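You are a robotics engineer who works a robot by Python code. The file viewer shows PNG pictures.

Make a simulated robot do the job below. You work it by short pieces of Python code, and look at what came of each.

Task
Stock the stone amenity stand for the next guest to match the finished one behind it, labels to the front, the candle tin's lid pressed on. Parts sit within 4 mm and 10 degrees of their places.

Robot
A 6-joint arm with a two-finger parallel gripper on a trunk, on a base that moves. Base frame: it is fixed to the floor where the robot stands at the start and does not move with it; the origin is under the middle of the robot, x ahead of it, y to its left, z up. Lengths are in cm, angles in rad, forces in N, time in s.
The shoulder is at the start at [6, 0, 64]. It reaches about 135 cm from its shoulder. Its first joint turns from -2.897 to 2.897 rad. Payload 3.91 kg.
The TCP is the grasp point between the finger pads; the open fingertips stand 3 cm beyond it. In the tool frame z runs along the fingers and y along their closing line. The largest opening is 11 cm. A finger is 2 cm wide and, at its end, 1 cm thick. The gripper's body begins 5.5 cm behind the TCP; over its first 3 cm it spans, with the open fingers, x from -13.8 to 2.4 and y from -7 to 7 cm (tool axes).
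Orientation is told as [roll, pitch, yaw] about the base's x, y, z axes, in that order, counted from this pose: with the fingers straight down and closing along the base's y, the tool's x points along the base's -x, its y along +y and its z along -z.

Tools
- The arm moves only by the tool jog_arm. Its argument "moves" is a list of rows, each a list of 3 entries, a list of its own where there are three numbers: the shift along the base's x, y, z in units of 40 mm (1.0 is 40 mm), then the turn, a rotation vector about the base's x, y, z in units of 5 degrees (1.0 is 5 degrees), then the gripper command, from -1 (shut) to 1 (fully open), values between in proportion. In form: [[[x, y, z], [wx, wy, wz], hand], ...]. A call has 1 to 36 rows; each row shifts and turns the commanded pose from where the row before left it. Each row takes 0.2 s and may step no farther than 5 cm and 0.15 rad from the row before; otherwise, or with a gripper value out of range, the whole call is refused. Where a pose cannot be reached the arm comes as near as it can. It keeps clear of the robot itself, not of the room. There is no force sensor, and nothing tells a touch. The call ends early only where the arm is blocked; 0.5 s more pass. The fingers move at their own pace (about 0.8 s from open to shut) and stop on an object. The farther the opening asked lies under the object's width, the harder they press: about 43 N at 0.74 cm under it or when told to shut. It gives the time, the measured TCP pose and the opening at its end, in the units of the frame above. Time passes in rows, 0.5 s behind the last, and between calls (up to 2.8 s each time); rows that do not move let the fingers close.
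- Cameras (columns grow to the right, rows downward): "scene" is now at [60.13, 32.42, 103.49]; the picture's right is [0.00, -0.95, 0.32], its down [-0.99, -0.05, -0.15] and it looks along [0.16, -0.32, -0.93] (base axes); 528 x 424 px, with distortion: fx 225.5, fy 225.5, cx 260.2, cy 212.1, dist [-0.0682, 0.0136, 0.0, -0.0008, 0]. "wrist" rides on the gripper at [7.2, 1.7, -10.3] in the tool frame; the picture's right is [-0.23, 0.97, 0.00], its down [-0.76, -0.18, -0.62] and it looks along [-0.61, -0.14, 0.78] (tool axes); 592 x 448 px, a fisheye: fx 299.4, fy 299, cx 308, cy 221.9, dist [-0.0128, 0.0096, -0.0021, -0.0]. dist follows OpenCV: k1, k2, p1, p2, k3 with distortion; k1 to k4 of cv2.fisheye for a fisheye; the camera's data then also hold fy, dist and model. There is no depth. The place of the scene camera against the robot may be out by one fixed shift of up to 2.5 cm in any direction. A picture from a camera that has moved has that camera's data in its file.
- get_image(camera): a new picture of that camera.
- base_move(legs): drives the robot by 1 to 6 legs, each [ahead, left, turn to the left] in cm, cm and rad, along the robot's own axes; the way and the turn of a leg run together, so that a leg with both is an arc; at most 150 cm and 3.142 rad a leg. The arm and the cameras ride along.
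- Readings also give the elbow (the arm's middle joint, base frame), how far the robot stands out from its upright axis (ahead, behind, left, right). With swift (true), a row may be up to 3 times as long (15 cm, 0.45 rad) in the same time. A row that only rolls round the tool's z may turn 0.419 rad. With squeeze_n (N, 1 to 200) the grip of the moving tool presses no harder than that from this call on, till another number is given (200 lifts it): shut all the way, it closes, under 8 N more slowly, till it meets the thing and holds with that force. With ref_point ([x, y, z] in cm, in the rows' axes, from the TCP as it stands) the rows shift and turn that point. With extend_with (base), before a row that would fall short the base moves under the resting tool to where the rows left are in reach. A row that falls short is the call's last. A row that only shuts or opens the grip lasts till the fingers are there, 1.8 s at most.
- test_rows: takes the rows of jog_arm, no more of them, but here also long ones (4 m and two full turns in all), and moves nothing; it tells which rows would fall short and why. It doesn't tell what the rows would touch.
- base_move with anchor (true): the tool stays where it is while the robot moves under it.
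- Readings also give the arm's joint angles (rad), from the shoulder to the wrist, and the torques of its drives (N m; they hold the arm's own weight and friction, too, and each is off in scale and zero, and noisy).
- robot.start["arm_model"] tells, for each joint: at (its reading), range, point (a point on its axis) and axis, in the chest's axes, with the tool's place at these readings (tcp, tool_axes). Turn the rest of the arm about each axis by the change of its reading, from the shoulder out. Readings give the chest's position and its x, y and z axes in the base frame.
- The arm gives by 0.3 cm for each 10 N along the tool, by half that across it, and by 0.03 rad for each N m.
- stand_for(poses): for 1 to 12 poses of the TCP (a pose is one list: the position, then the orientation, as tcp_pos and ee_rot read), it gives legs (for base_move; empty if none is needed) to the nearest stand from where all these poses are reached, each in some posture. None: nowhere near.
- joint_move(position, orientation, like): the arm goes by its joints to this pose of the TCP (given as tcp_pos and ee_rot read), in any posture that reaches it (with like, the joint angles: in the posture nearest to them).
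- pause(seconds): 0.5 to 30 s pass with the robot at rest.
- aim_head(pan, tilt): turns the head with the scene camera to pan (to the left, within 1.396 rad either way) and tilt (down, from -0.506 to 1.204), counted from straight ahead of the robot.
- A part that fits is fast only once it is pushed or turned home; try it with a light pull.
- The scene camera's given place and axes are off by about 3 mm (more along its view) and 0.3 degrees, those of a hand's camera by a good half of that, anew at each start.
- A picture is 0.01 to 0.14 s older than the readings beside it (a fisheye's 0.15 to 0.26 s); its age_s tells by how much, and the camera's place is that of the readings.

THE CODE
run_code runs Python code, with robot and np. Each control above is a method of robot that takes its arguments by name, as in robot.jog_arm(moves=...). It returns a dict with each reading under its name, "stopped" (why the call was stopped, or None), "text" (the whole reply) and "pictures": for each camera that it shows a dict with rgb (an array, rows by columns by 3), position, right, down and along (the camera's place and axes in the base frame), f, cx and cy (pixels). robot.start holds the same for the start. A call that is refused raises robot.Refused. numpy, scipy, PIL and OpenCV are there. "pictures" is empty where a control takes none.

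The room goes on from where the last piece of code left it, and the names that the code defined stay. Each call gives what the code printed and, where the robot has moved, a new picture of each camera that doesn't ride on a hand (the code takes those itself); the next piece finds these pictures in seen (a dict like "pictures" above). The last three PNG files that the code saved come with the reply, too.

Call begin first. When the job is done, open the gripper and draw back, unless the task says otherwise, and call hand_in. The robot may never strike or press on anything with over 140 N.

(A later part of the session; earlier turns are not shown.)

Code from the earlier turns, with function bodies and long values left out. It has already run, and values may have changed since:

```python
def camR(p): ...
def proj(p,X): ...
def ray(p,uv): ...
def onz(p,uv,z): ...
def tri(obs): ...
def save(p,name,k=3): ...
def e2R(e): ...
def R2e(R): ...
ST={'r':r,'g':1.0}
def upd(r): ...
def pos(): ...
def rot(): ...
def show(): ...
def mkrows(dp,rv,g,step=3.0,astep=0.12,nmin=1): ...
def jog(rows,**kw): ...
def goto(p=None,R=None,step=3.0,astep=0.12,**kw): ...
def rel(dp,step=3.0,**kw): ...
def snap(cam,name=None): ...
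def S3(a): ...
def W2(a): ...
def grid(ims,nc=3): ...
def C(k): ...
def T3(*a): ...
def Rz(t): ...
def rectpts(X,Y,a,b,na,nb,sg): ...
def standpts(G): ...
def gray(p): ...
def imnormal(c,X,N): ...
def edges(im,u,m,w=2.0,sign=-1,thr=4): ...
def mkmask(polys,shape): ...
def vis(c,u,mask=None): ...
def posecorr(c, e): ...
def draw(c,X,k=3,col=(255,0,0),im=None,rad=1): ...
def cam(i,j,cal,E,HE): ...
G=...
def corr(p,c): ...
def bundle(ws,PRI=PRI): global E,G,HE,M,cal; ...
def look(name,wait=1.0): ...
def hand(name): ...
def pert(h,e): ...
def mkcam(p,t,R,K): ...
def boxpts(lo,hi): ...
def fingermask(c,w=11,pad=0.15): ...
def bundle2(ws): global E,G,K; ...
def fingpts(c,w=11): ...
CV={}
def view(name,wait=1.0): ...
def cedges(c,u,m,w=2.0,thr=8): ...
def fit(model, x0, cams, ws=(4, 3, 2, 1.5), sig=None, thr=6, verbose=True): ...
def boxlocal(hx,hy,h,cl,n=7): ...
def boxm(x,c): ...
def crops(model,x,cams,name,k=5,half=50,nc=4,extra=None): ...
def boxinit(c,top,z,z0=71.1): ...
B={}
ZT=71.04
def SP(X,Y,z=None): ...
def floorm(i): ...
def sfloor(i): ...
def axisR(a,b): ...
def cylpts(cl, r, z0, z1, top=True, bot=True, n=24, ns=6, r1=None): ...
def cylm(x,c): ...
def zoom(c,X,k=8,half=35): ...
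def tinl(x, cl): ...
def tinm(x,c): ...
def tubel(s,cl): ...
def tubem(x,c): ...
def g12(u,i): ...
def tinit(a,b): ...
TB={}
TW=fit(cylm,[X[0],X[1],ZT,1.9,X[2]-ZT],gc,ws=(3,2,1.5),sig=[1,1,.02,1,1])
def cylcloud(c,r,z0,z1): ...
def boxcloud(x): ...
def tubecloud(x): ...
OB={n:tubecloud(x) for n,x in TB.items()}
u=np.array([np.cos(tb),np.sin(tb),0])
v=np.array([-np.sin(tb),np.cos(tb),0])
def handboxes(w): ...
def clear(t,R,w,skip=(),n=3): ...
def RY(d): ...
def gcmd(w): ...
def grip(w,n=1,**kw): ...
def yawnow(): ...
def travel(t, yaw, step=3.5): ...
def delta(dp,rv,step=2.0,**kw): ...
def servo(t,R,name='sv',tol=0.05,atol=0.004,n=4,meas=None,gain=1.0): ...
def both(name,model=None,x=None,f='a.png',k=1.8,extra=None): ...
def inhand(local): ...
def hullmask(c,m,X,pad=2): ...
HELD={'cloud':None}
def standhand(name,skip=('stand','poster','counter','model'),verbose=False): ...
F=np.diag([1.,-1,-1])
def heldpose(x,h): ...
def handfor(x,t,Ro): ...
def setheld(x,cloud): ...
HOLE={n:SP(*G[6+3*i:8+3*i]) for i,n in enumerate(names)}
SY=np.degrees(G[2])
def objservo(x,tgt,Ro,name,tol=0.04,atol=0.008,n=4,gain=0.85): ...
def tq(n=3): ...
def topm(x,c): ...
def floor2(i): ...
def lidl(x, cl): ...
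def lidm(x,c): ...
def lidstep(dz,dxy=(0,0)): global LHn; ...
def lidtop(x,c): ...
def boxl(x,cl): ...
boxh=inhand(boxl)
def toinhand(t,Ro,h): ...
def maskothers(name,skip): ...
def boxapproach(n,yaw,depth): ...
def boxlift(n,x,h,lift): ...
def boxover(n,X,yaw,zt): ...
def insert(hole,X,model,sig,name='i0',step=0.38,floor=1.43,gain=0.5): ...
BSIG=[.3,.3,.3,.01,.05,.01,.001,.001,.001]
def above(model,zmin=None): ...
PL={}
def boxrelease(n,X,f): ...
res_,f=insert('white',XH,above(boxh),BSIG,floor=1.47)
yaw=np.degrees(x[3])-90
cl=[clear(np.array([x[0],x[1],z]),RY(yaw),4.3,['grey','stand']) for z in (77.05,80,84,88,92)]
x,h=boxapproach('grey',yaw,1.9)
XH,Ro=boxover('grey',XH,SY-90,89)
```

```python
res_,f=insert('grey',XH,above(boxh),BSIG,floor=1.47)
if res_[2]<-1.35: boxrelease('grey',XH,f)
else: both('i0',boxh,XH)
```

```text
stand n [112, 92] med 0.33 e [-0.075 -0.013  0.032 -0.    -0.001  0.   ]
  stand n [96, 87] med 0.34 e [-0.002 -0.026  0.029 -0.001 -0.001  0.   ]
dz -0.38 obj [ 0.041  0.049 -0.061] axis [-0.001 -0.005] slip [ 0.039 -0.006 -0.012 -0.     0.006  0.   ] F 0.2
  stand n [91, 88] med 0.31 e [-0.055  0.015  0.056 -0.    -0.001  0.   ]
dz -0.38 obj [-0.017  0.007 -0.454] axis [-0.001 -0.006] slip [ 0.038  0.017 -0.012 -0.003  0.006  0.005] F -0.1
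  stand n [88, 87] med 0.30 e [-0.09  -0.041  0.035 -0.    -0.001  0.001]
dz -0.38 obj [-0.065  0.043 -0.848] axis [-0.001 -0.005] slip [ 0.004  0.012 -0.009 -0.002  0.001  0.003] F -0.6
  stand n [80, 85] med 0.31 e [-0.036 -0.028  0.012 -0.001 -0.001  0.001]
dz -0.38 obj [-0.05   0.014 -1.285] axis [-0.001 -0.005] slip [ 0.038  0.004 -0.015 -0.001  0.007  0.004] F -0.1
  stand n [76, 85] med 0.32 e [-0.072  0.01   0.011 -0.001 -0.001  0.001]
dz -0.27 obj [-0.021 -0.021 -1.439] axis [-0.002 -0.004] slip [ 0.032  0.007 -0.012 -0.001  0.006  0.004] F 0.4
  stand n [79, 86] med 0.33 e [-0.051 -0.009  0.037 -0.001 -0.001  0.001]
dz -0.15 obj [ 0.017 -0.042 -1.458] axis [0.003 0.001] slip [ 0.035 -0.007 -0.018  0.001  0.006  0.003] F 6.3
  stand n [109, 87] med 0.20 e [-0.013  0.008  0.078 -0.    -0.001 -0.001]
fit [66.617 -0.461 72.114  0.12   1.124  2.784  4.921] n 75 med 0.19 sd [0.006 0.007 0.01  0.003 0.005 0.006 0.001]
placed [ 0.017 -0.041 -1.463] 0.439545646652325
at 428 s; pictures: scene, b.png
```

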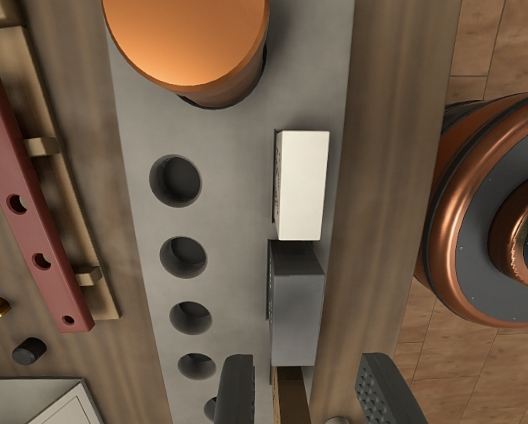

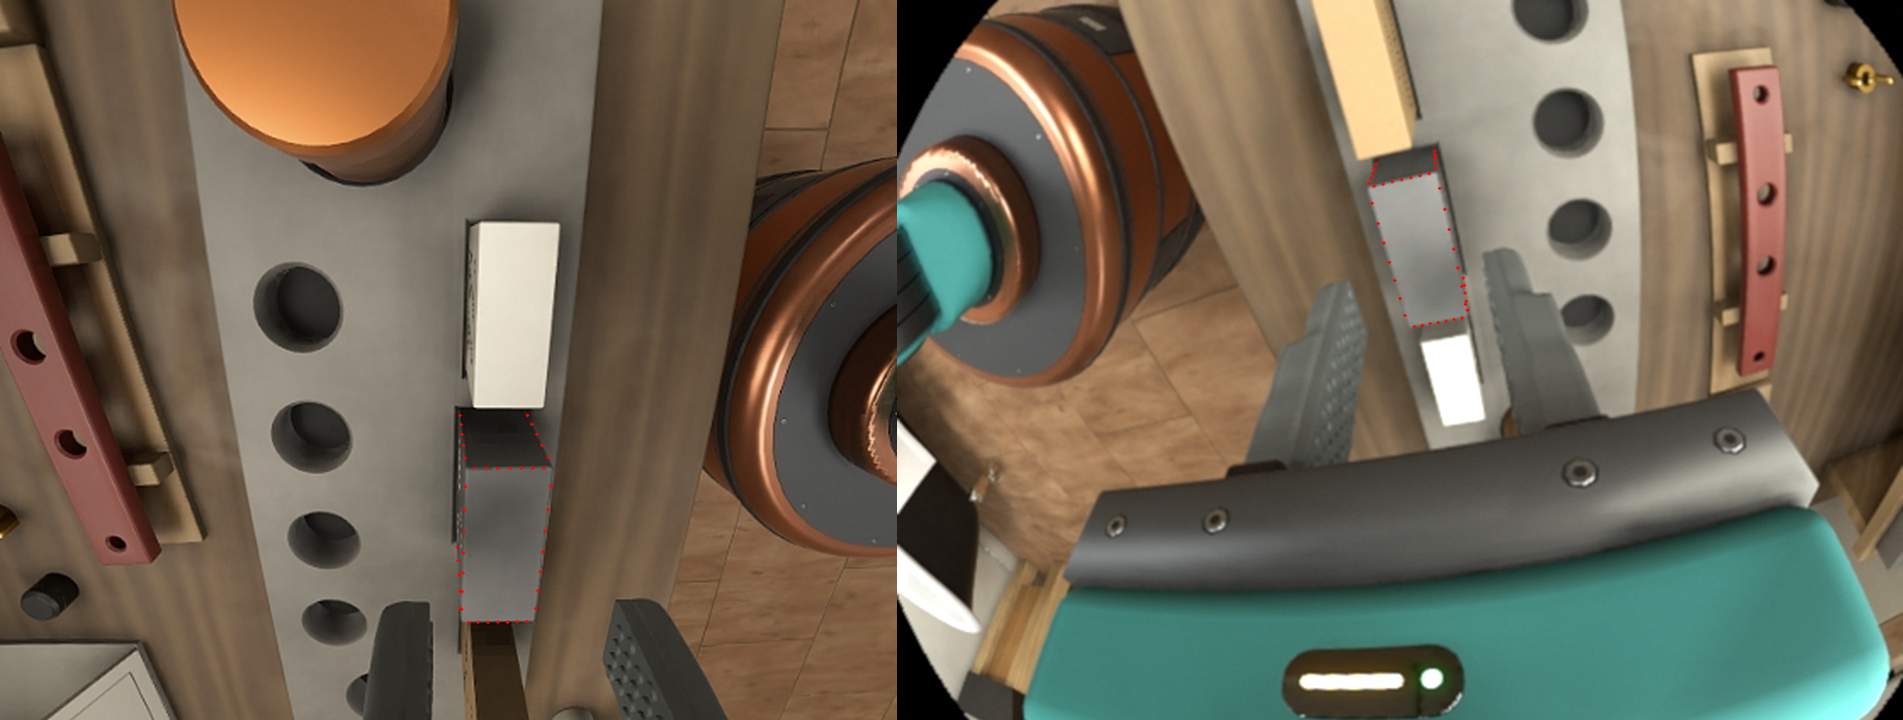

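```python
TSH=np.array([1.252,1.9,12.08,1.775,1.235,1.75,1.0])
Q90=Rz(np.pi/2)
def tubel2(s,cl):
    p,t,v=tubel(s,cl@Q90);return p@Q90.T,t@Q90.T,v
tubeh=inhand(tubel2)
SHS=[.001]*7
def tubeapproach(n,yaw,depth,w=3.6,zt=94):
    x=np.r_[TB[n][:4],TSH];tz=ZT+12.08-depth+3
    cl=[clear(np.array([x[0],x[1],z]),RY(yaw),w,[n]) for z in (tz,tz+3,tz+6,tz+9,zt)];print(cl);assert min(c[0][0] for c in cl)>0.8
    grip(w);travel([x[0],x[1],zt],yaw)
    servo([x[0],x[1],ZT+12.08+3.8],RY(yaw),'u0',n=1,tol=0.1,atol=0.01)
    x1=fit(tubem,x,[CV['u0'],CV['u0w']],ws=(3,2,1.5),sig=[1,1,.05,.03]+SHS)
    yaw=yaw+np.degrees(x1[3]-x[3])
    h=servo([x1[0],x1[1],tz],RY(yaw),'u1',n=3,tol=0.06,atol=0.005,gain=0.9)
    x=fit(tubem,x1,[CV['u1'],CV['u1w']],ws=(3,2,1.5),sig=[1,1,.05,.03]+SHS)
    print('in tool',(x[:3]-h[0])@h[1],(x[:3]+[0,0,8]-h[0])@h[1],np.degrees(x[3])-np.degrees(R2e(h[1])[2]));both('u1',tubem,x);return x,h
for d in (-99,81): print(d,clear(np.array([*TB['pink'][:2],81.1]),RY(d),3.6,['pink']))
delta([0,0,10],[0,0,0])
x,h=tubeapproach('pink',np.degrees(TB['pink'][3])+90,5.0)
```

```text
-99 [(3.5, 'green', 'head'), (4.5, 'kraft', 'head'), (4.9, 's1', 'f2')]
81 [(4.2, 'green', 'palm'), (4.9, 's1', 'f1'), (5.8, 'stand', 'f2')]
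[[(4.2, 'green', 'palm'), (4.9, 's1', 'f1'), (5.8, 'stand', 'f2')], [(6.2, 'green', 'F1'), (6.5, 's1', 'f1'), (8.4, 'stand', 'f2')], [(6.9, 'green', 'f1'), (8.9, 's1', 'f1'), (11.1, 'stand', 'f2')], [(7.9, 'green', 'f1'), (11.5, 's1', 'f1'), (13.4, 'kraft', 'f1')], [(10.4, 'green', 'f1'), (15.2, 's1', 'f1'), (15.9, 'kraft', 'f1')]]
 err [ 0.093 -0.022 -7.093] [0.004 0.004 0.   ]
 err [ 0.055  0.125 -0.039] [0.004 0.002 0.   ]
fit [69.021 20.571 71.093 -0.154  1.252  1.9   12.08   1.775  1.235  1.75
  1.   ] n 89 med 0.26 sd [0.007 0.015 0.028 0.006 0.001 0.001 0.001 0.001 0.001 0.001 0.001]
 err [ 0.052  0.114 -5.845] [0.004 0.002 0.003]
 err [-0.054 -0.044 -0.561] [ 0.004 -0.007  0.004]
 err [ 0.057 -0.033 -0.101] [-0.003  0.002 -0.004]
 err [-0.082 -0.067  0.019] [-0.003  0.002 -0.004]
fit [69.049 20.6   71.152 -0.16   1.252  1.9   12.08   1.775  1.235  1.75
  1.   ] n 70 med 0.21 sd [0.006 0.014 0.027 0.01  0.001 0.001 0.001 0.001 0.001 0.001 0.001]
in tool [0.074 0.061 9.948] [0.051 0.05  1.948] -90.58439711756725
at 443 s; pictures: scene, a.png
```

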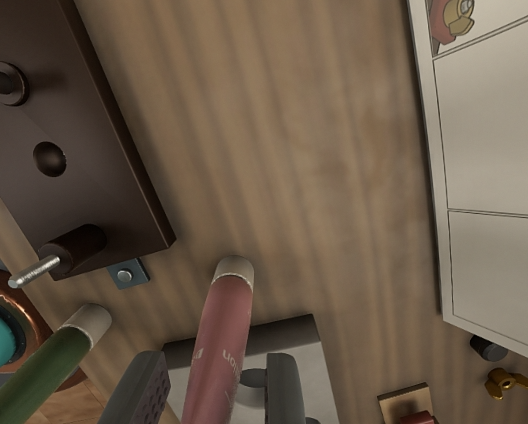

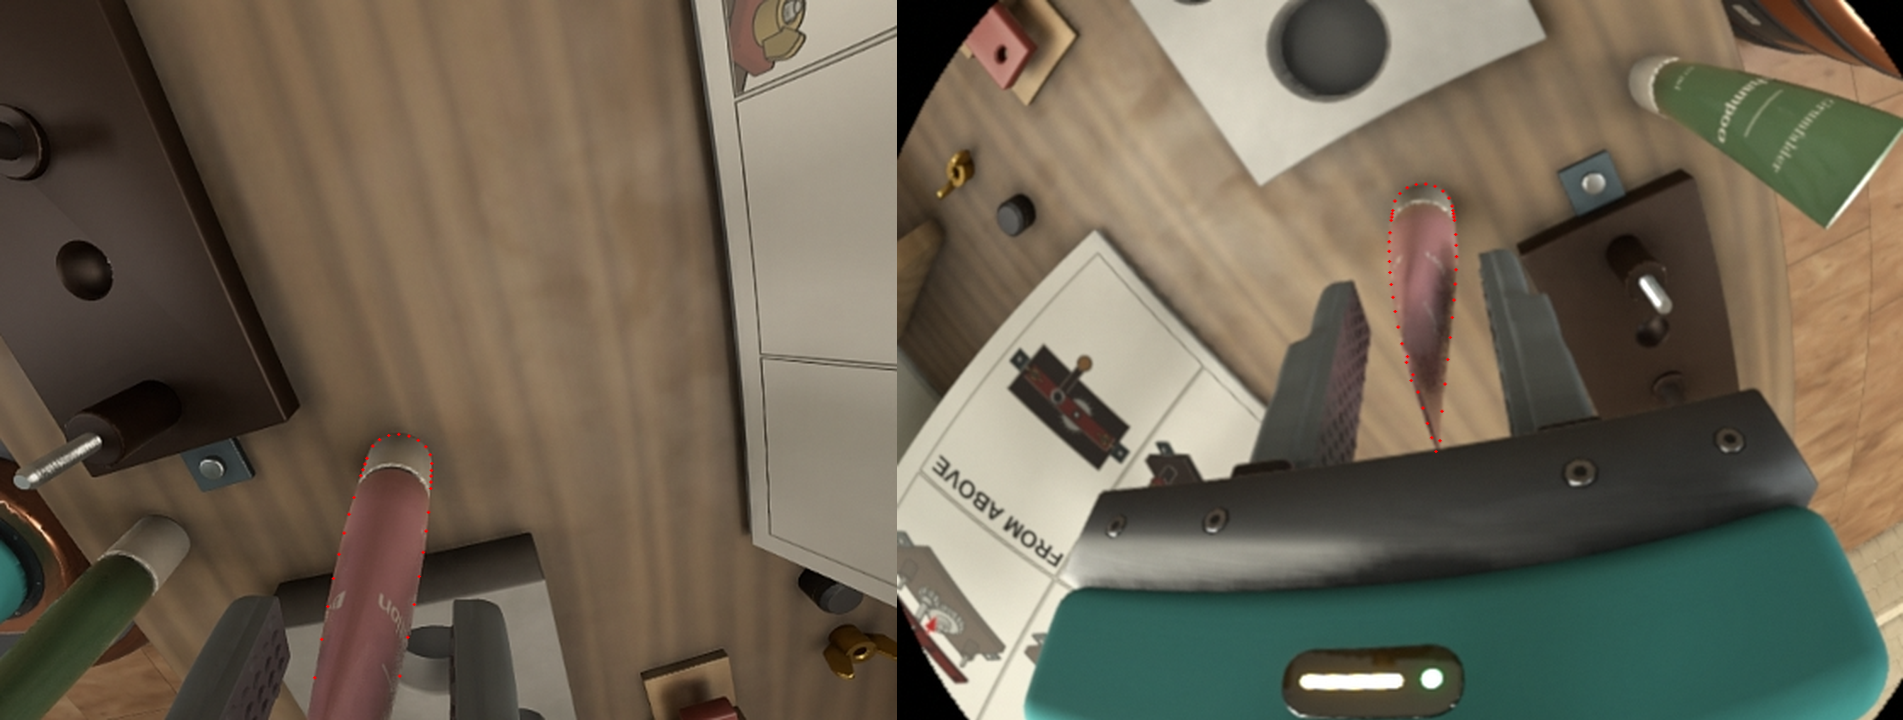

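```python
TSIG=[.5,.5,.3,.1,.1,.1]+SHS
def tubegrip(x,h,sq=12):
    z=(x[:3]-h[0])@h[1]
    grip(2.7);grip(0,squeeze_n=sq);upd(robot.pause(seconds=0.6));show()
    view('u2',0);X=fit(tubeh,np.r_[z[0],0,z[2],0,0,0,TSH],[CV['u2'],CV['u2w']],ws=(4,3,2,1.5),sig=TSIG)
    delta([0,0,1.0],[0,0,0],step=0.25);view('u3',1.0);show()
    X=fit(tubeh,X,[CV['u3'],CV['u3w']],ws=(4,3,2,1.5),sig=TSIG);both('u3',tubeh,X);return X
XH=tubegrip(x,h)
```

```text
t 445.7 tcp [69.18, 20.62, 81.11] rot [0.0, 0.003, 1.415] w 1.77 q [-0.318, 0.175, 0.0, 1.848, -0.002, 1.119, -1.096] elbow [20.19, 4.74, 121.53]
fit [-0.027  0.07   9.924 -0.012  0.004 -0.015  1.252  1.9   12.08   1.775
  1.235  1.75   1.   ] n 47 med 0.22 sd [0.017 0.009 0.036 0.001 0.011 0.018 0.001 0.001 0.001 0.001 0.001 0.001
 0.001]
t 447.9 tcp [69.17, 20.62, 82.03] rot [0.0, 0.003, 1.415] w 1.77 q [-0.318, 0.169, 0.0, 1.836, -0.002, 1.136, -1.096] elbow [19.81, 4.41, 121.67]
fit [-0.023  0.075  9.908 -0.012 -0.001 -0.02   1.252  1.9   12.08   1.775
  1.235  1.75   1.   ] n 50 med 0.19 sd [0.018 0.008 0.033 0.001 0.011 0.017 0.001 0.001 0.001 0.001 0.001 0.001
 0.001]
at 448 s; pictures: scene, a.png
```

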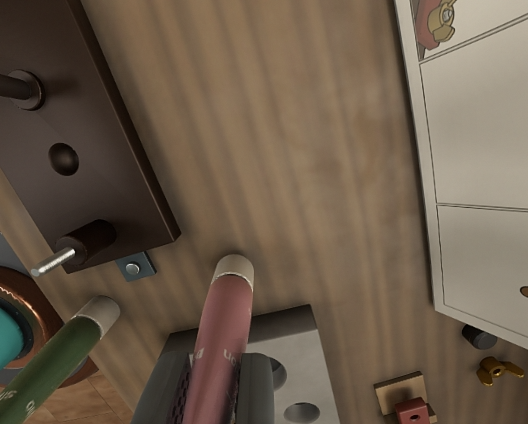

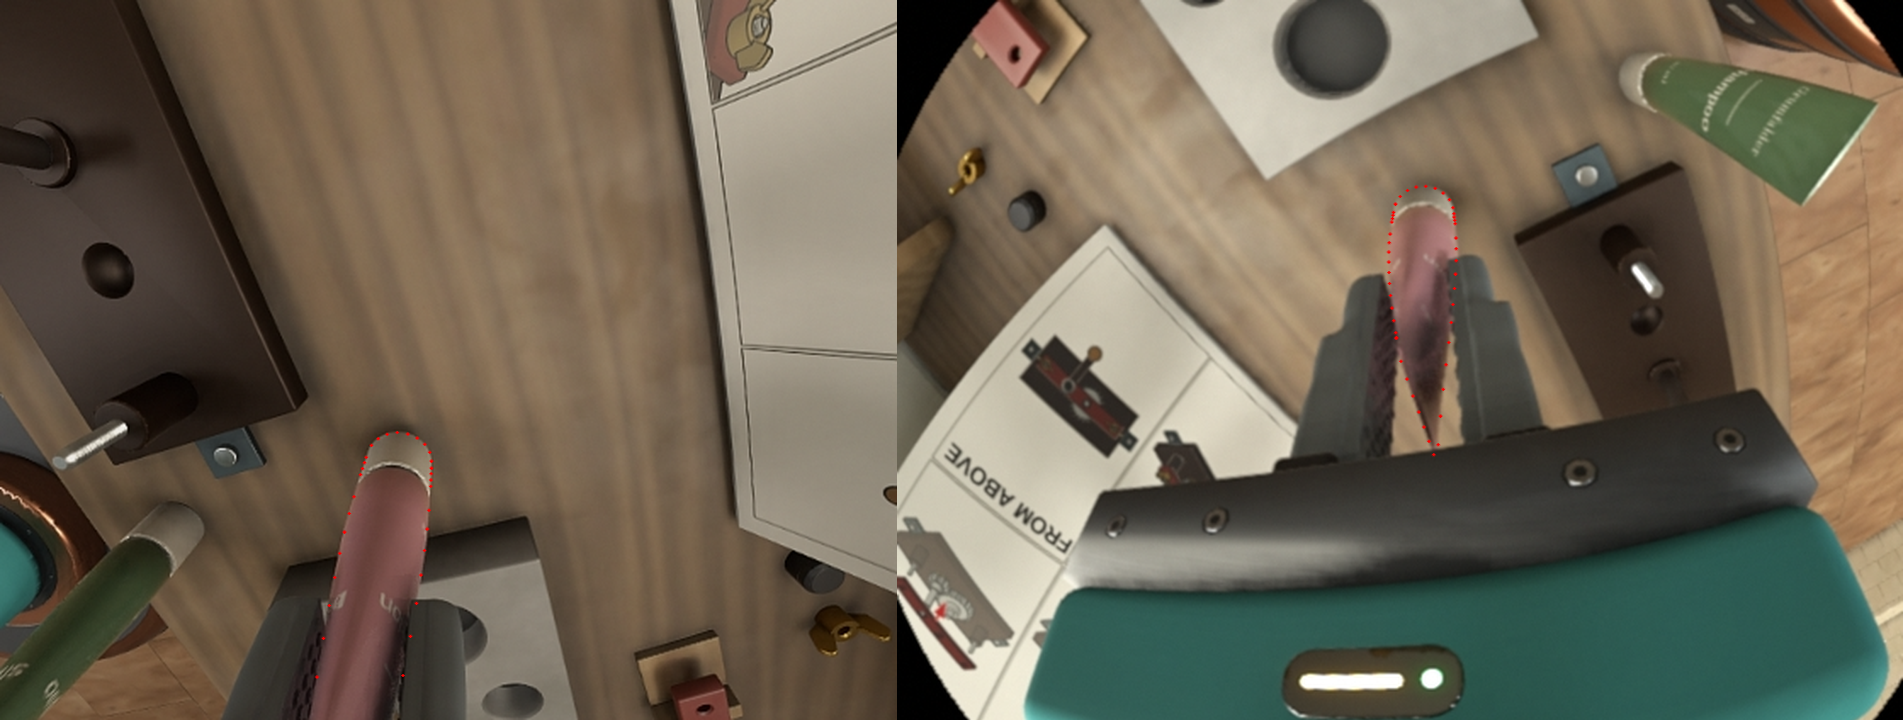

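```python
def tubeover(n,hole,X,yaw,zt=95):
    if n in OB: OB.pop(n)
    setheld(X,tubecloud(np.array([0,0,0,np.pi/2])))
    delta([0,0,zt-pos()[2]],[0,0,0],step=2)
    Ro=RY(yaw)@F;t,R=handfor(X,HOLE[hole]+[0,0,2.0],Ro);cl=clear(t-[0,0,3.45],R,3.2);print(cl);assert cl[0][0]>0.8
    travel([t[0],t[1],zt],yaw,step=2.5);goto(t,R,step=2)
    view('u4');standhand('u4')
    X=fit(tubeh,X,[CV['u4'],CV['u4w']],ws=(3,2,1.5),sig=[.5,.5,.3,.1,.01,.03]+SHS)
    X[4]*=0.5
    h=objservo(X,HOLE[hole]+[0,0,0.35],Ro,'u5',tol=0.035,atol=0.008,n=5)
    Xn=fit(tubeh,X,[CV['u5'],CV['u5w']],ws=(2,1.5),sig=[.5,.5,.3,.1,.01,.03]+SHS);print('now',heldpose(Xn,h)[0]-HOLE[hole])
    both('u5',tubeh,X,extra=standpts(G)[0]);return X,Ro
XH,Ro=tubeover('pink','h4',XH,SY+90)
```

```text
[(3.0, 'tin', 'f1'), (3.9, 'white', 'f1'), (4.1, 'grey', 'f1')]
  stand n [100, 27] med 0.31 e [-0.092 -0.037  0.072  0.     0.001  0.001]
fit [-0.015  0.088  9.93  -0.014  0.004 -0.007  1.252  1.9   12.08   1.775
  1.235  1.75   1.   ] n 52 med 0.15 sd [0.013 0.008 0.028 0.001 0.007 0.013 0.001 0.001 0.001 0.001 0.001 0.001
 0.001]
  stand n [100, 27] med 0.28 e [-0.093 -0.042  0.069  0.     0.001  0.001]
 obj err [ 0.049  0.217 -1.655] [0.001 0.004 0.011]
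  stand n [77, 23] med 0.26 e [-0.011 -0.044 -0.011  0.     0.001  0.001]
 obj err [ 0.018 -0.15   0.017] [0.    0.002 0.002]
  stand n [82, 20] med 0.30 e [-0.059 -0.044 -0.053 -0.     0.001  0.001]
 obj err [-0.065  0.012  0.035] [0.    0.002 0.003]
  stand n [82, 20] med 0.26 e [-0.059 -0.049 -0.047 -0.     0.001  0.001]
 obj err [-0.066  0.01   0.029] [0.    0.002 0.003]
  stand n [85, 24] med 0.27 e [-0.036 -0.035 -0.008 -0.     0.001  0.001]
 obj err [ 0.057 -0.055 -0.033] [0.001 0.002 0.003]
  stand n [84, 16] med 0.26 e [-0.012 -0.019  0.009 -0.     0.001  0.001]
 obj err [-0.035  0.065  0.013] [0.    0.002 0.003]
fit [-0.022  0.09   9.928 -0.014  0.003 -0.007  1.252  1.9   12.08   1.775
  1.235  1.75   1.   ] n 51 med 0.15 sd [0.014 0.008 0.03  0.001 0.007 0.013 0.001 0.001 0.001 0.001 0.001 0.001
 0.001]
now [ 0.032 -0.059  0.339]
at 462 s; pictures: scene, a.png
```

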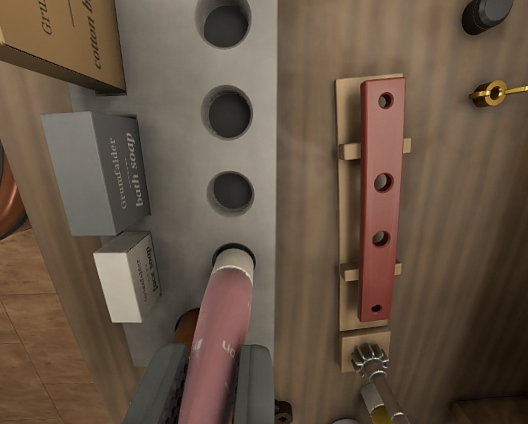

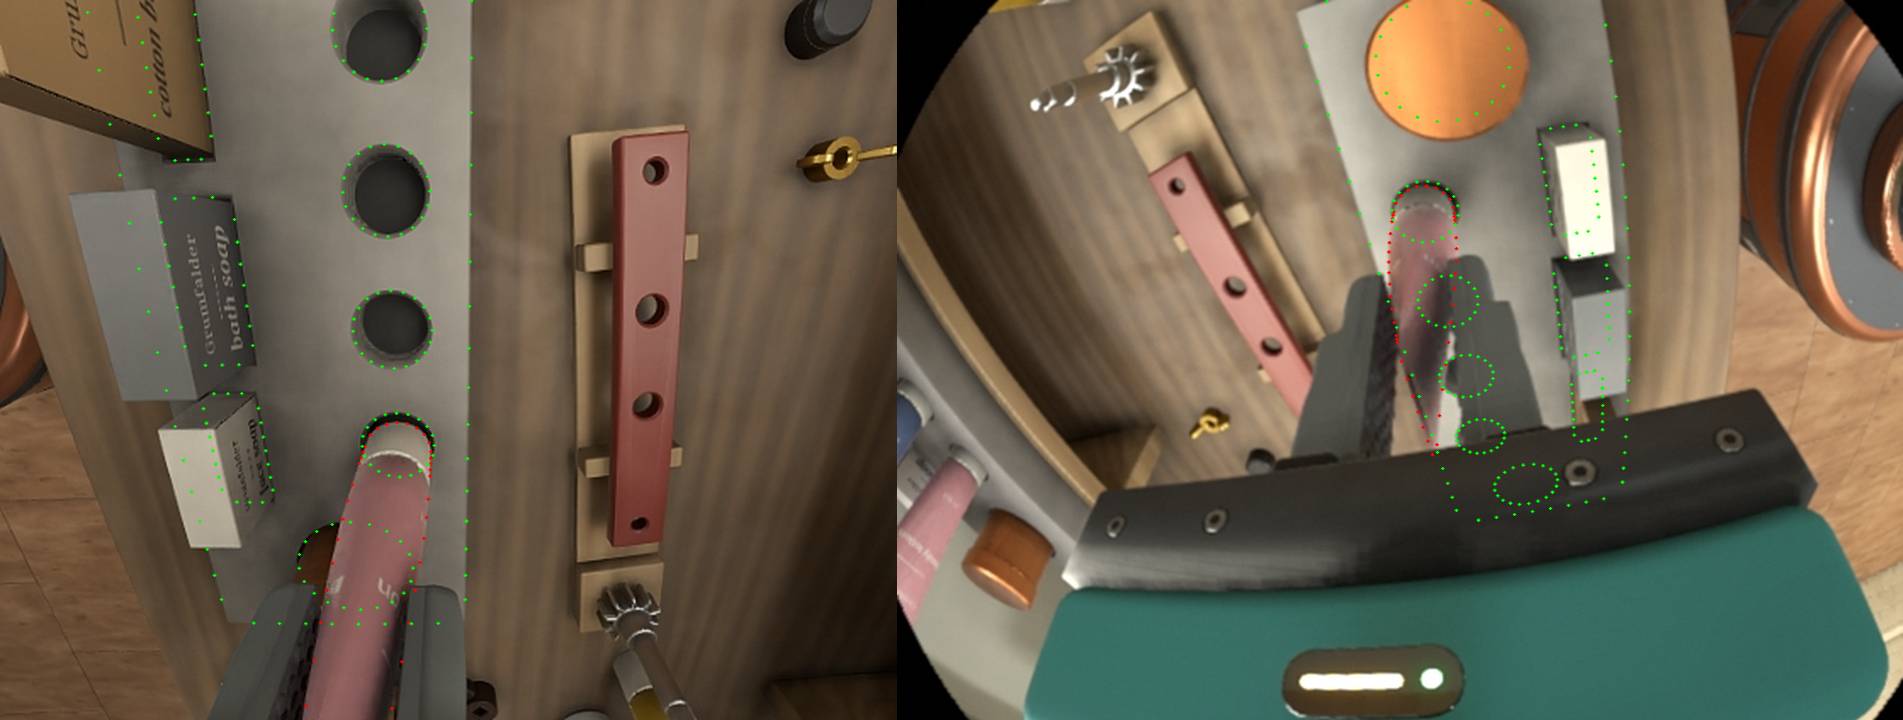

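```python
TSIG2=[.3,.3,.1,.1,.05,.03]+SHS
res_,f=insert('h4',XH,above(tubeh),TSIG2,floor=1.35)
both('i0',above(tubeh),XH)
```

```text
stand n [85, 16] med 0.26 e [-0.012 -0.018  0.006 -0.     0.001  0.001]
  stand n [77, 18] med 0.33 e [-0.016 -0.047  0.009 -0.     0.001  0.001]
dz -0.38 obj [0.005 0.012 0.067] axis [-0.002  0.   ] slip [-0.009 -0.007 -0.028  0.001  0.01  -0.005] F 0.1
  stand n [73, 16] med 0.36 e [-0.031 -0.013  0.024 -0.     0.001  0.   ]
dz -0.38 obj [ 0.003 -0.053 -0.38 ] axis [0.001 0.   ] slip [ 0.002  0.008 -0.02  -0.     0.008 -0.002] F 0.0
  stand n [72, 15] med 0.37 e [-0.    -0.037  0.006 -0.     0.001  0.   ]
dz -0.38 obj [-0.038  0.039 -0.869] axis [-0.003  0.001] slip [ 0.074  0.004 -0.028  0.001  0.012 -0.003] F -0.5
  stand n [71, 15] med 0.40 e [ 0.004 -0.087 -0.01  -0.001  0.     0.   ]
dz -0.38 obj [-0.007 -0.004 -1.189] axis [-0.002  0.   ] slip [ 0.015 -0.007 -0.017  0.002  0.007 -0.008] F -0.6
  stand n [72, 15] med 0.37 e [-0.05  -0.035 -0.029 -0.     0.001  0.   ]
dz -0.24 obj [ 0.013  0.041 -1.342] axis [0.    0.001] slip [-0.03  -0.015 -0.026  0.001  0.007 -0.004] F 0.1
  stand n [73, 15] med 0.45 e [-0.06  -0.042  0.042 -0.     0.001  0.   ]
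dz -0.15 obj [ 0.027 -0.01  -1.374] axis [-0.001 -0.001] slip [-0.077 -0.005 -0.019  0.     0.004 -0.004] F 3.5
  stand n [77, 19] med 0.41 e [-0.091 -0.088  0.041  0.     0.001  0.001]
dz -0.15 obj [ 0.02   0.006 -1.36 ] axis [-0.003  0.001] slip [-0.097 -0.018 -0.02   0.001  0.002 -0.005] F 8.8
at 475 s; pictures: scene, a.png
```

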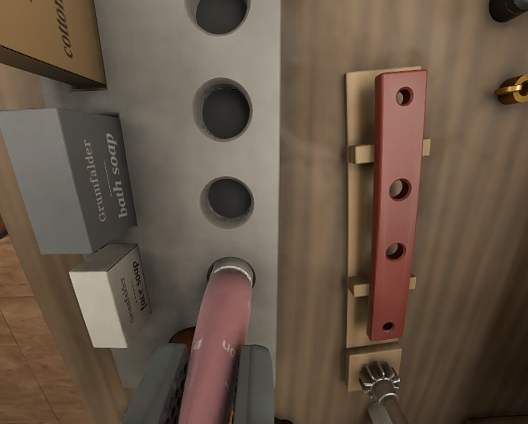

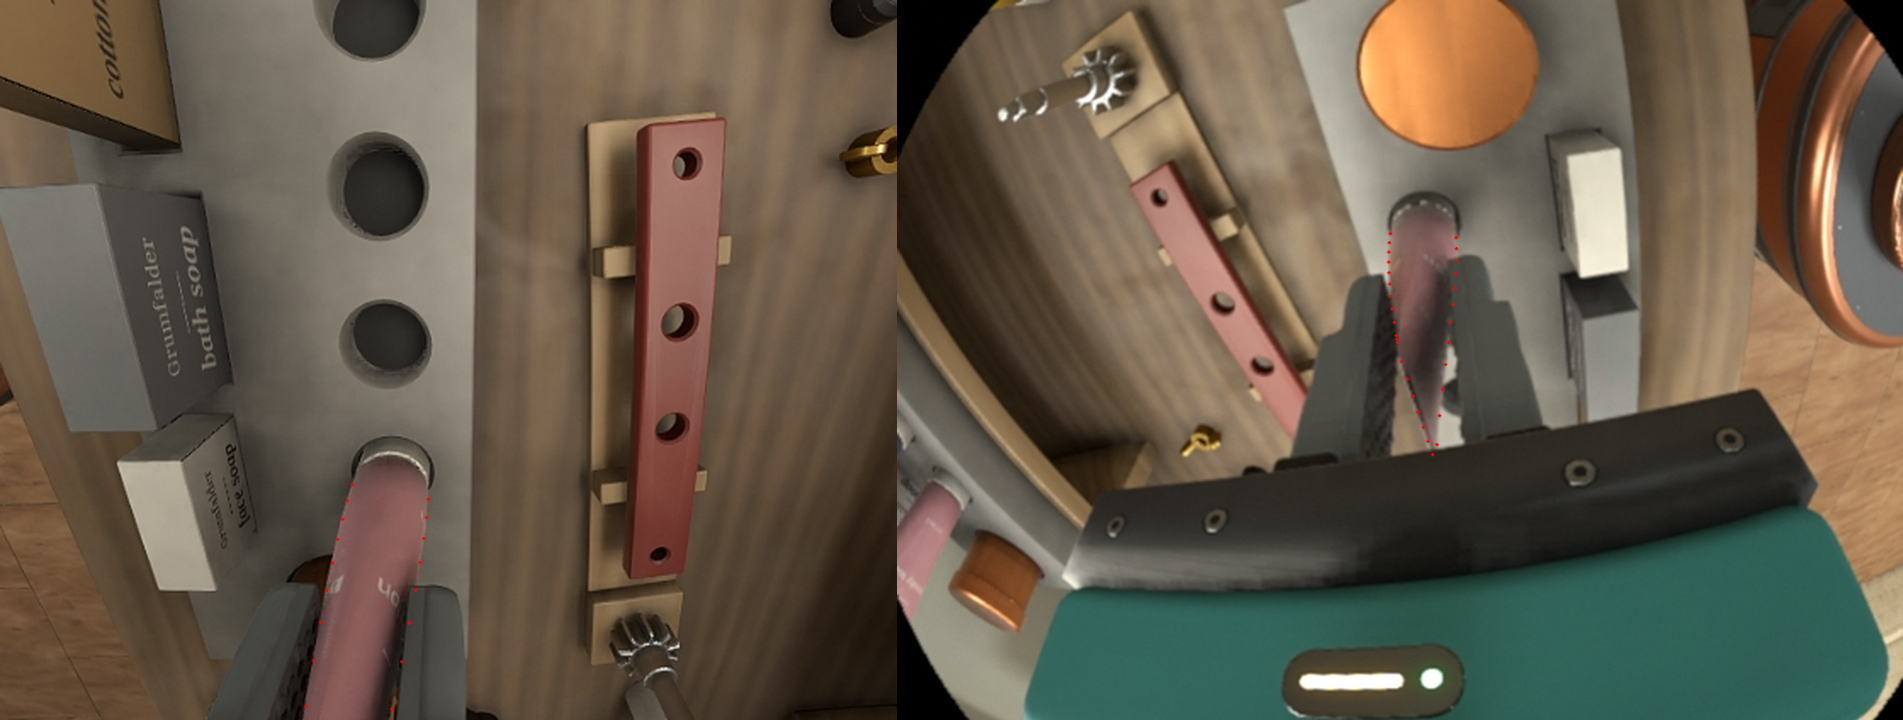

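```python
def tubet(x,c):
    R=axisR(x[4],x[5])@Rz(x[3]);p,t,v=tubel(TSH,(c['position']-x[:3])@R);X=p@R.T+x[:3];return X,t@R.T,v&(X[:,2]>G[3]+0.25)
def tuberelease(n,hole,f):
    delta([0,0,min(0.3,max(f,0)*0.028)],[0,0,0]);w=ST['r']['grip_width'];grip(w+0.6);grip(3.4);HELD['cloud']=None
    delta([0,0,7.5],[0,0,0],step=1.0)
    x0=np.r_[HOLE[hole][:2],G[3]-1.4,G[2],0,0];OB[n]=tubecloud(x0)
    view('u6');standhand('u6');x=fit(tubet,x0,[CV['u6'],CV['u6w']],ws=(2.5,1.5),sig=[.1,.1,.2,.1,.05,.05]);PL[n]=x
    print('placed',x[:3]-HOLE[hole],np.degrees(x[3]-G[2]),np.degrees(x[4:]));both('u6',tubet,x,'a.png')
tuberelease('pink','h4',f)
delta([0,0,7],[0,0,0]);travel([76,-12,98],0);travel([80,-20,98],-90);travel([90,-26,97],-168);view('n0');show()
goto([90,-31,97]);view('n1')
save(np.hstack([CV['n0']['rgb'][:,:330],CV['n1']['rgb'][:,:330]]),'b.png',3)
```

```text
stand n [97, 62] med 0.21 e [-0.039 -0.083 -0.016  0.     0.001 -0.   ]
fit [73.645 -5.93  72.126  0.125  0.009 -0.003] n 55 med 0.38 sd [0.02  0.088 0.049 0.007 0.01  0.002]
placed [ 0.013  0.021 -1.452] 0.7198963447085518 [ 0.525 -0.175]
t 490.5 tcp [90.09, -26.04, 96.92] rot [-0.002, -0.007, -2.928] w 3.36 q [0.302, 0.504, 0.0, 1.072, -0.002, 1.567, 2.625] elbow [37.38, -9.43, 113.58]
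at 492 s; pictures: scene, a.png, b.png
```

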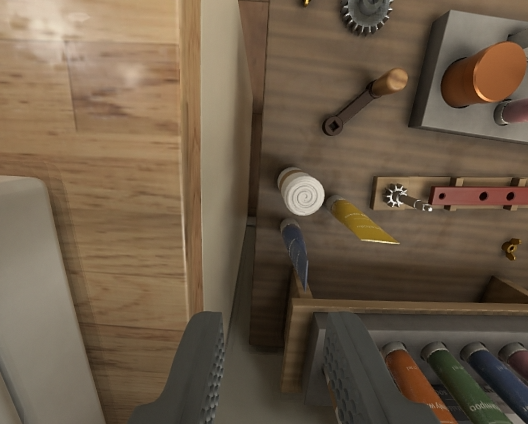

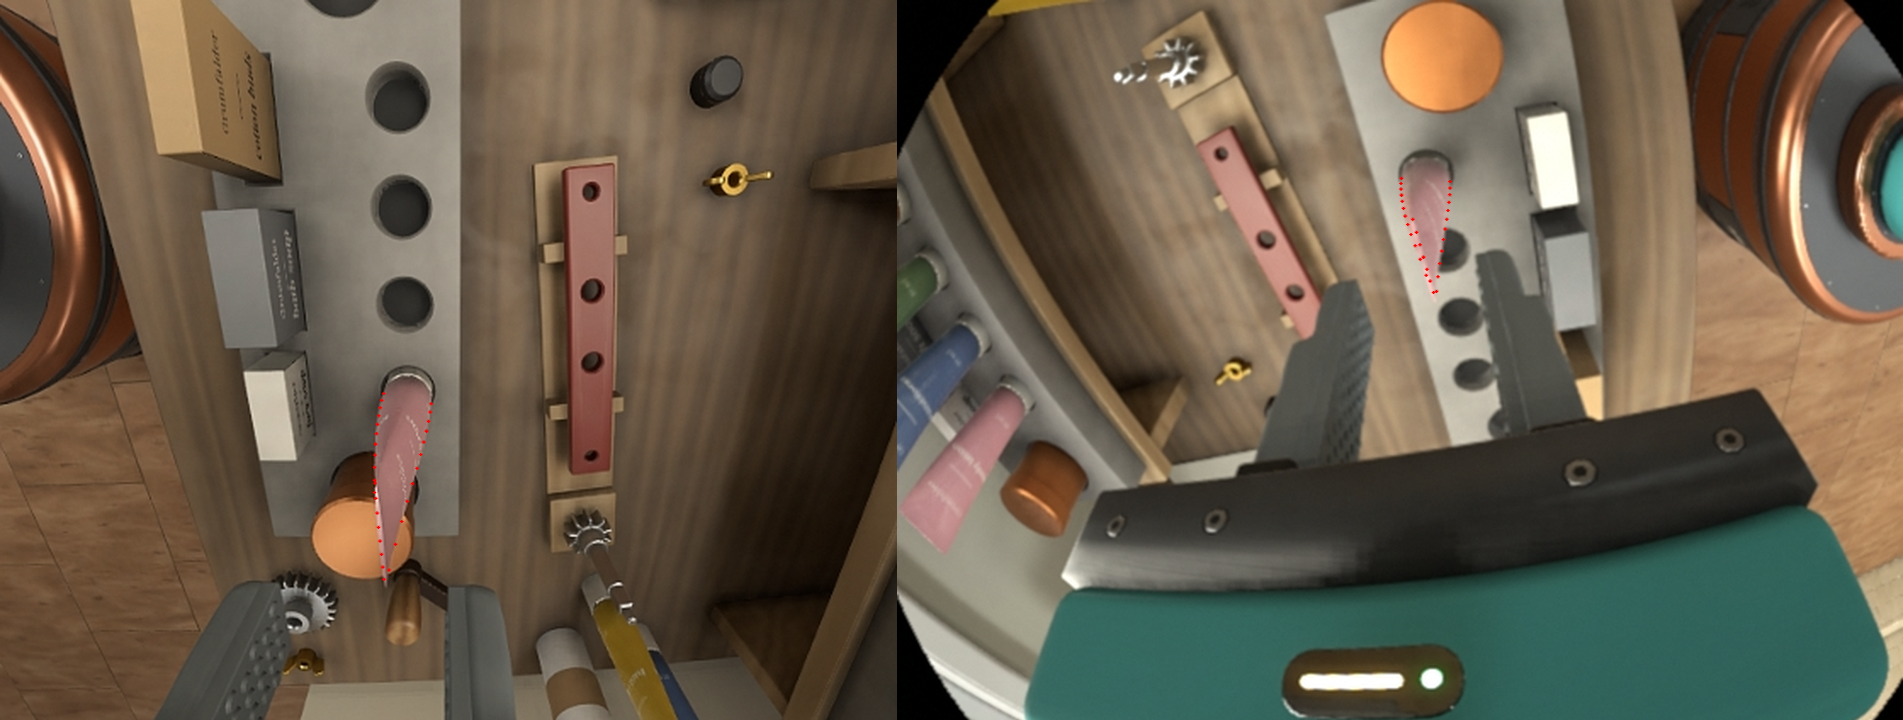

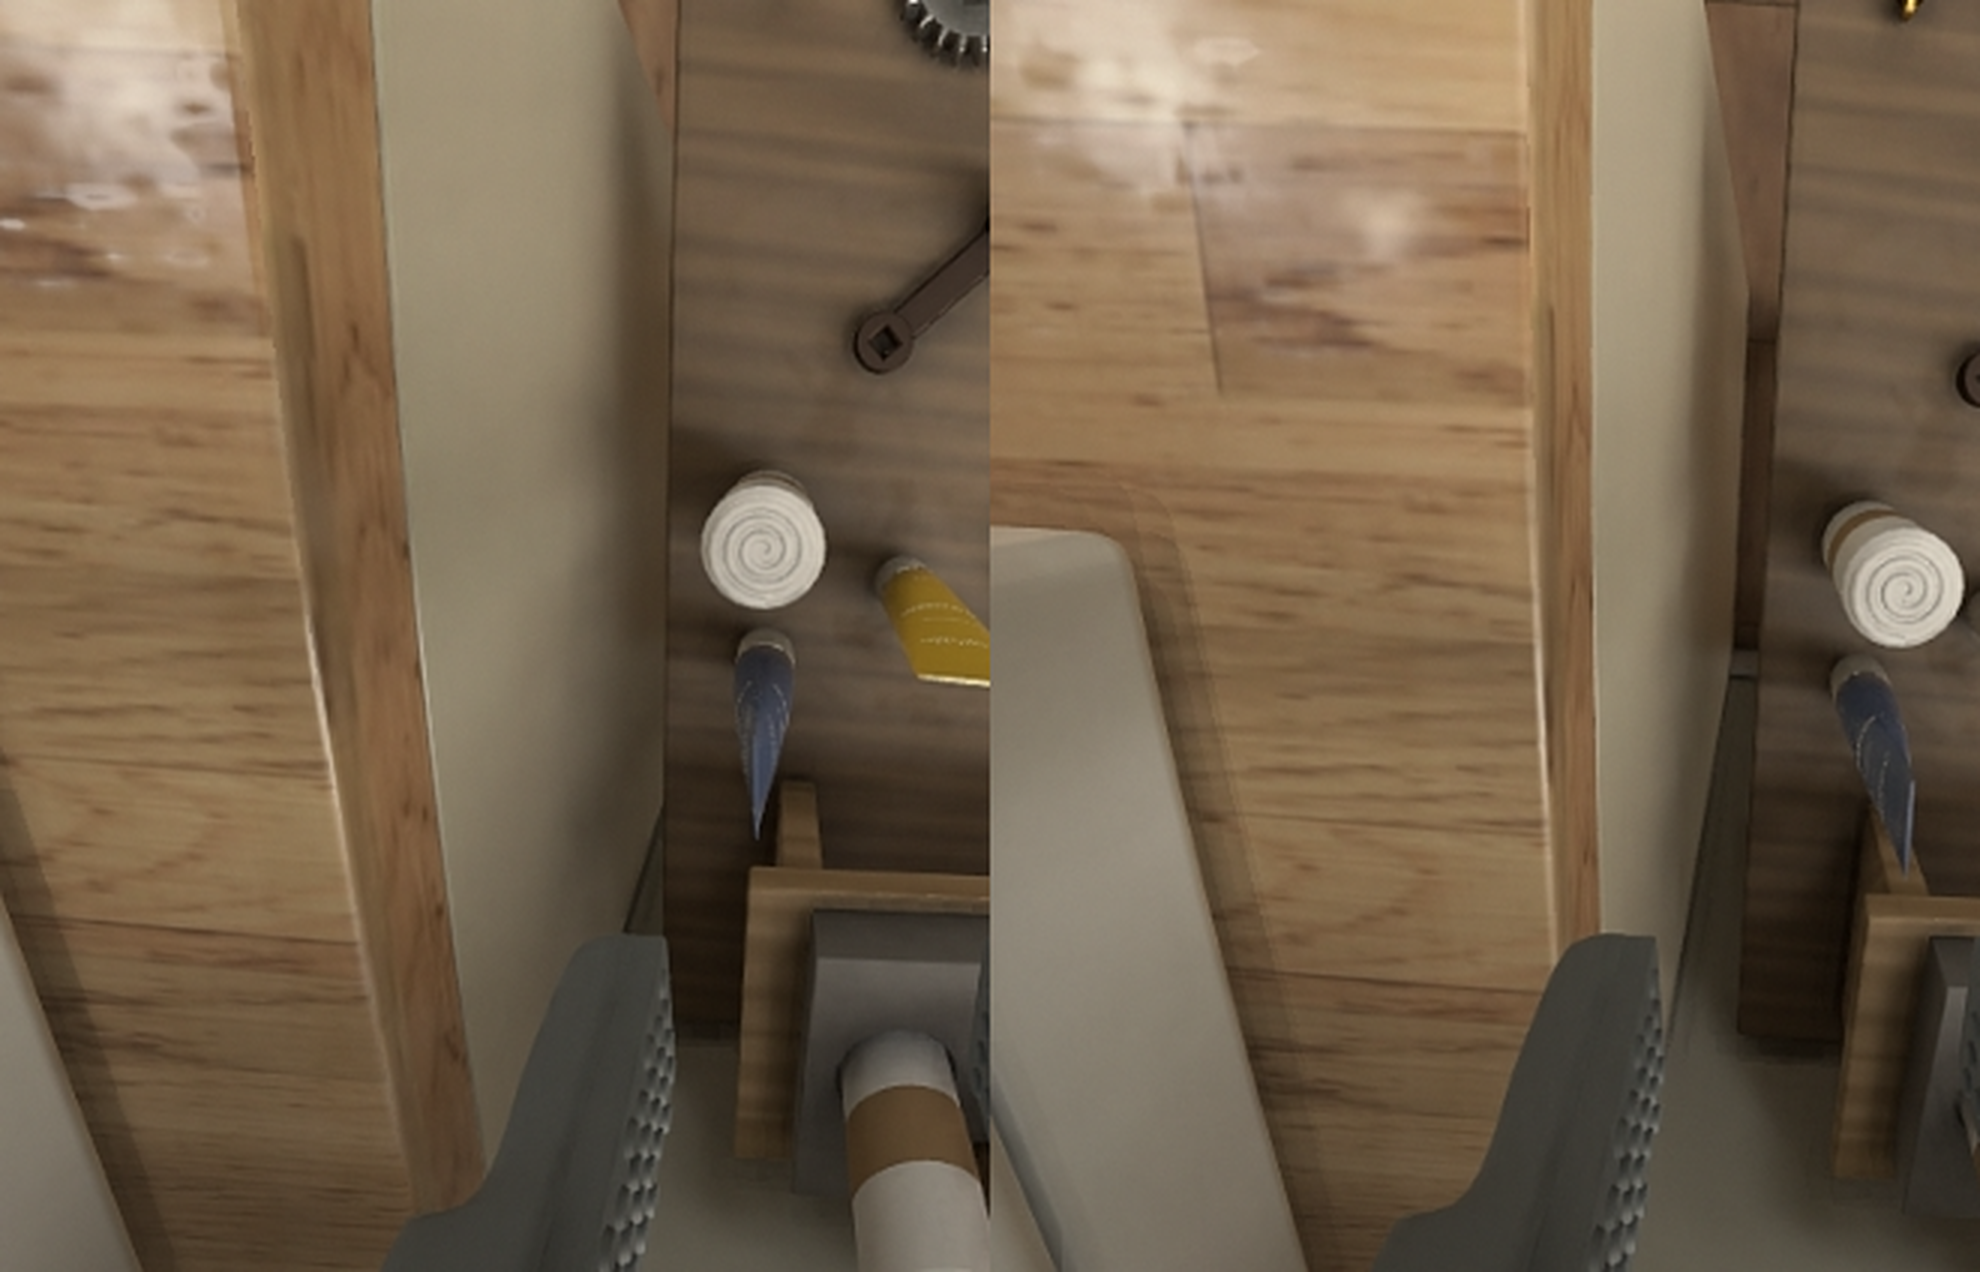

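```python
for a,b in [((357,942),(563,991)),((331,776),(555,832)),((272,345),(540,408))]:
    print(tri([(CV['n0'],S3(a)),(CV['n1'],S3(b))]))
for z in (83,83.5,84,84.5): print(z,onz(CV['n0'],S3([(374,0),(420,640),(460,1030)]),z)[:,:2].ravel(),onz(CV['n1'],S3([(602,0),(604,640),(610,920)]),z)[:,:2].ravel())
print(onz(CV['n1'],S3([(130,545),(230,950)]),88))
```

```text
(array([ 96.82 , -35.003,  87.73 ]), [array([ 0.1, -0.2]), array([-0.1,  0.2])])
(array([ 92.63 , -35.648,  87.64 ]), [array([ 0.1, -0.3]), array([-0.1,  0.3])])
(array([ 84.243, -36.888,  87.706]), [array([ 0.1, -1.5]), array([-0.2,  1.5])])
83 [ 76.874 -38.397  91.174 -36.187 104.689 -34.291] [ 75.659 -38.338  89.821 -36.131  98.711 -34.769]
83.5 [ 77.084 -38.087  90.962 -35.942 104.078 -34.102] [ 75.896 -38.171  89.641 -36.03   98.269 -34.708]
84 [ 77.294 -37.776  90.75  -35.697 103.467 -33.912] [ 76.134 -38.005  89.461 -35.928  97.827 -34.646]
84.5 [ 77.504 -37.466  90.538 -35.452 102.857 -33.723] [ 76.371 -37.838  89.281 -35.827  97.384 -34.585]
[[ 88.098 -44.236  88.   ]
 [ 97.294 -42.662  88.   ]]
at 492 s; pictures: none, as the robot has not moved
```

```python
c=CV['e0w'];o=(c['position']-c['tcp'])@c['R']
for nm,uv in [('rail L',(247,850)),('rail R',(1354,715)),('rail L low',(298,735)),('rail R low',(1270,575)),('teal L',(188,1040)),('teal R',(1458,990)),('teal R2',(1370,770)),('teal L2',(245,880))]:
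    d=ray(c,(np.array(uv)+.5)/2.5-.5)[0]@c['R'];print(nm,[o+d*(xx-o[0])/d[0] for xx in (1.6,2.4,3.0)])
OB['counter']=np.array([np.array([89,-36.0,0])+u*s-v*d+[0,0,z] for s in np.arange(-24,30,.7) for d,z in [(0,87.8),(0,86.5),(0,85),(0,83.8),(0,82),(0,79),(0,76),(1,87.8),(2,87.8),(4,87.8),(6,87.8)]+[(7.5,z) for z in range(88,130,2)]])
yb=np.degrees(TB['blue'][3])-90
for dep in (4,4.5,5): print('blue',dep,clear(np.array([*TB['blue'][:2],ZT+12.08-dep+3]),RY(yb),3.4,['blue'],4))
for dep in (1.6,2.2):
  for d in range(-180,180,15):
    cl=clear(np.array([*TW[:2],79.47-dep+3]),RY(d),5.0,['towel','blue'],3)
    if cl[0][0]>0.3: print(dep,d,cl)
```

```text
rail L [array([ 1.6 , -6.3 , -7.05]), array([ 2.4  , -5.168, -7.512]), array([ 3.   , -4.319, -7.859])]
rail R [array([ 1.6  ,  6.001, -7.058]), array([ 2.4  ,  5.394, -7.518]), array([ 3.   ,  4.939, -7.864])]
rail L low [array([ 1.6  , -6.303, -5.148]), array([ 2.4  , -5.17 , -5.879]), array([ 3.   , -4.321, -6.427])]
rail R low [array([ 1.6  ,  6.043, -5.02 ]), array([ 2.4  ,  5.43 , -5.769]), array([ 3.   ,  4.971, -6.33 ])]
teal L [array([ 1.6  , -6.12 , -9.674]), array([ 2.4  , -5.013, -9.765]), array([ 3.   , -4.183, -9.833])]
teal R [array([ 1.6  ,  5.756, -9.885]), array([ 2.4  ,  5.184, -9.946]), array([ 3.   ,  4.755, -9.992])]
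teal R2 [array([ 1.6  ,  5.852, -7.672]), array([ 2.4  ,  5.266, -8.046]), array([ 3.   ,  4.827, -8.326])]
teal L2 [array([ 1.6  , -6.096, -7.484]), array([ 2.4  , -4.993, -7.885]), array([ 3.   , -4.165, -8.185])]
blue 4 [(1.5, 'counter', 'palm'), (2.0, 'yellow', 'head'), (2.1, 'model', 'cam'), (3.5, 'towel', 'f2')]
blue 4.5 [(1.5, 'yellow', 'head'), (1.5, 'counter', 'palm'), (2.0, 'model', 'cam'), (3.5, 'towel', 'f2')]
blue 5 [(1.0, 'yellow', 'head'), (1.5, 'counter', 'palm'), (2.0, 'model', 'cam'), (3.5, 'towel', 'f2')]
1.6 -180 [(0.8, 'yellow', 'F2'), (1.1, 'counter', 'palm'), (7.5, 'model', 'cam')]
1.6 -165 [(1.0, 'counter', 'head'), (1.6, 'yellow', 'F2'), (6.4, 'model', 'cam')]
1.6 0 [(0.6, 'counter', 'head'), (0.8, 'yellow', 'F1'), (1.9, 'model', 'head')]
1.6 15 [(0.7, 'yellow', 'head'), (1.2, 'counter', 'palm'), (1.9, 'model', 'head')]
1.6 30 [(0.7, 'yellow', 'head'), (1.0, 'counter', 'palm'), (1.9, 'model', 'head')]
1.6 45 [(0.7, 'yellow', 'head'), (1.3, 'counter', 'palm'), (1.9, 'model', 'head')]
1.6 60 [(0.7, 'yellow', 'head'), (0.9, 'counter', 'cam'), (2.0, 'model', 'head')]
1.6 75 [(0.7, 'yellow', 'head'), (0.9, 'counter', 'cam'), (3.2, 'model', 'head')]
1.6 90 [(0.7, 'yellow', 'head'), (0.9, 'counter', 'cam'), (4.9, 'shaft', 'head')]
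1.6 105 [(0.7, 'yellow', 'head'), (0.9, 'counter', 'cam'), (4.9, 'shaft', 'head')]
1.6 120 [(0.7, 'yellow', 'head'), (0.9, 'counter', 'cam'), (4.9, 'shaft', 'head')]
1.6 135 [(0.7, 'yellow', 'head'), (0.9, 'counter', 'cam'), (5.1, 'shaft', 'head')]
1.6 150 [(0.7, 'yellow', 'F2'), (0.9, 'counter', 'cam'), (6.2, 'shaft', 'head')]
1.6 165 [(0.7, 'yellow', 'F2'), (0.9, 'counter', 'cam'), (7.4, 'shaft', 'head')]
2.2 -180 [(0.8, 'yellow', 'F2'), (1.0, 'counter', 'body'), (6.9, 'model', 'cam')]
2.2 -165 [(1.0, 'counter', 'body'), (1.6, 'yellow', 'F2'), (6.4, 'model', 'cam')]
2.2 0 [(0.6, 'counter', 'head'), (0.8, 'yellow', 'F1'), (1.3, 'model', 'head')]
at 492 s; pictures: none, as the robot has not moved
```

```python
x,h=tubeapproach('blue',yb,4.5,w=3.4,zt=96)
```

```text
[[(1.5, 'yellow', 'head'), (1.5, 'counter', 'palm'), (2.0, 'model', 'cam')], [(1.7, 'counter', 'head'), (2.8, 'yellow', 'F2'), (3.4, 'model', 'cam')], [(3.2, 'yellow', 'f2'), (3.3, 'counter', 'head'), (6.1, 'model', 'cam')], [(5.3, 'yellow', 'f2'), (5.8, 'counter', 'F1'), (8.2, 'model', 'body')], [(7.8, 'counter', 'body'), (9.5, 'model', 'f2'), (10.3, 'yellow', 'f2')]]
 err [-0.111  0.285 -9.168] [-0.001 -0.006  0.001]
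 err [-0.002  0.025 -0.218] [ 0.003  0.002 -0.001]
fit [ 93.471 -26.581  71.093  -1.382   1.252   1.9    12.08    1.775   1.235
   1.75    1.   ] n 76 med 0.32 sd [0.017 0.007 0.034 0.007 0.001 0.001 0.001 0.001 0.001 0.001 0.001]
 err [-0.014  0.04  -5.518] [ 0.003  0.002 -0.035]
 err [ 0.031  0.026 -0.356] [ 0.001 -0.    -0.005]
 err [ 0.005 -0.103 -0.056] [ 0.001 -0.002  0.004]
 err [-0.096 -0.042  0.027] [ 0.001 -0.002  0.004]
fit [ 93.463 -26.523  71.132  -1.374   1.252   1.9    12.08    1.775   1.235
   1.75    1.   ] n 65 med 0.3 sd [0.014 0.005 0.027 0.009 0.001 0.001 0.001 0.001 0.001 0.001 0.001]
in tool [-0.077 -0.042 10.46 ] [-0.094 -0.037  2.461] 90.70661935260061
at 501 s; pictures: scene, a.png
```

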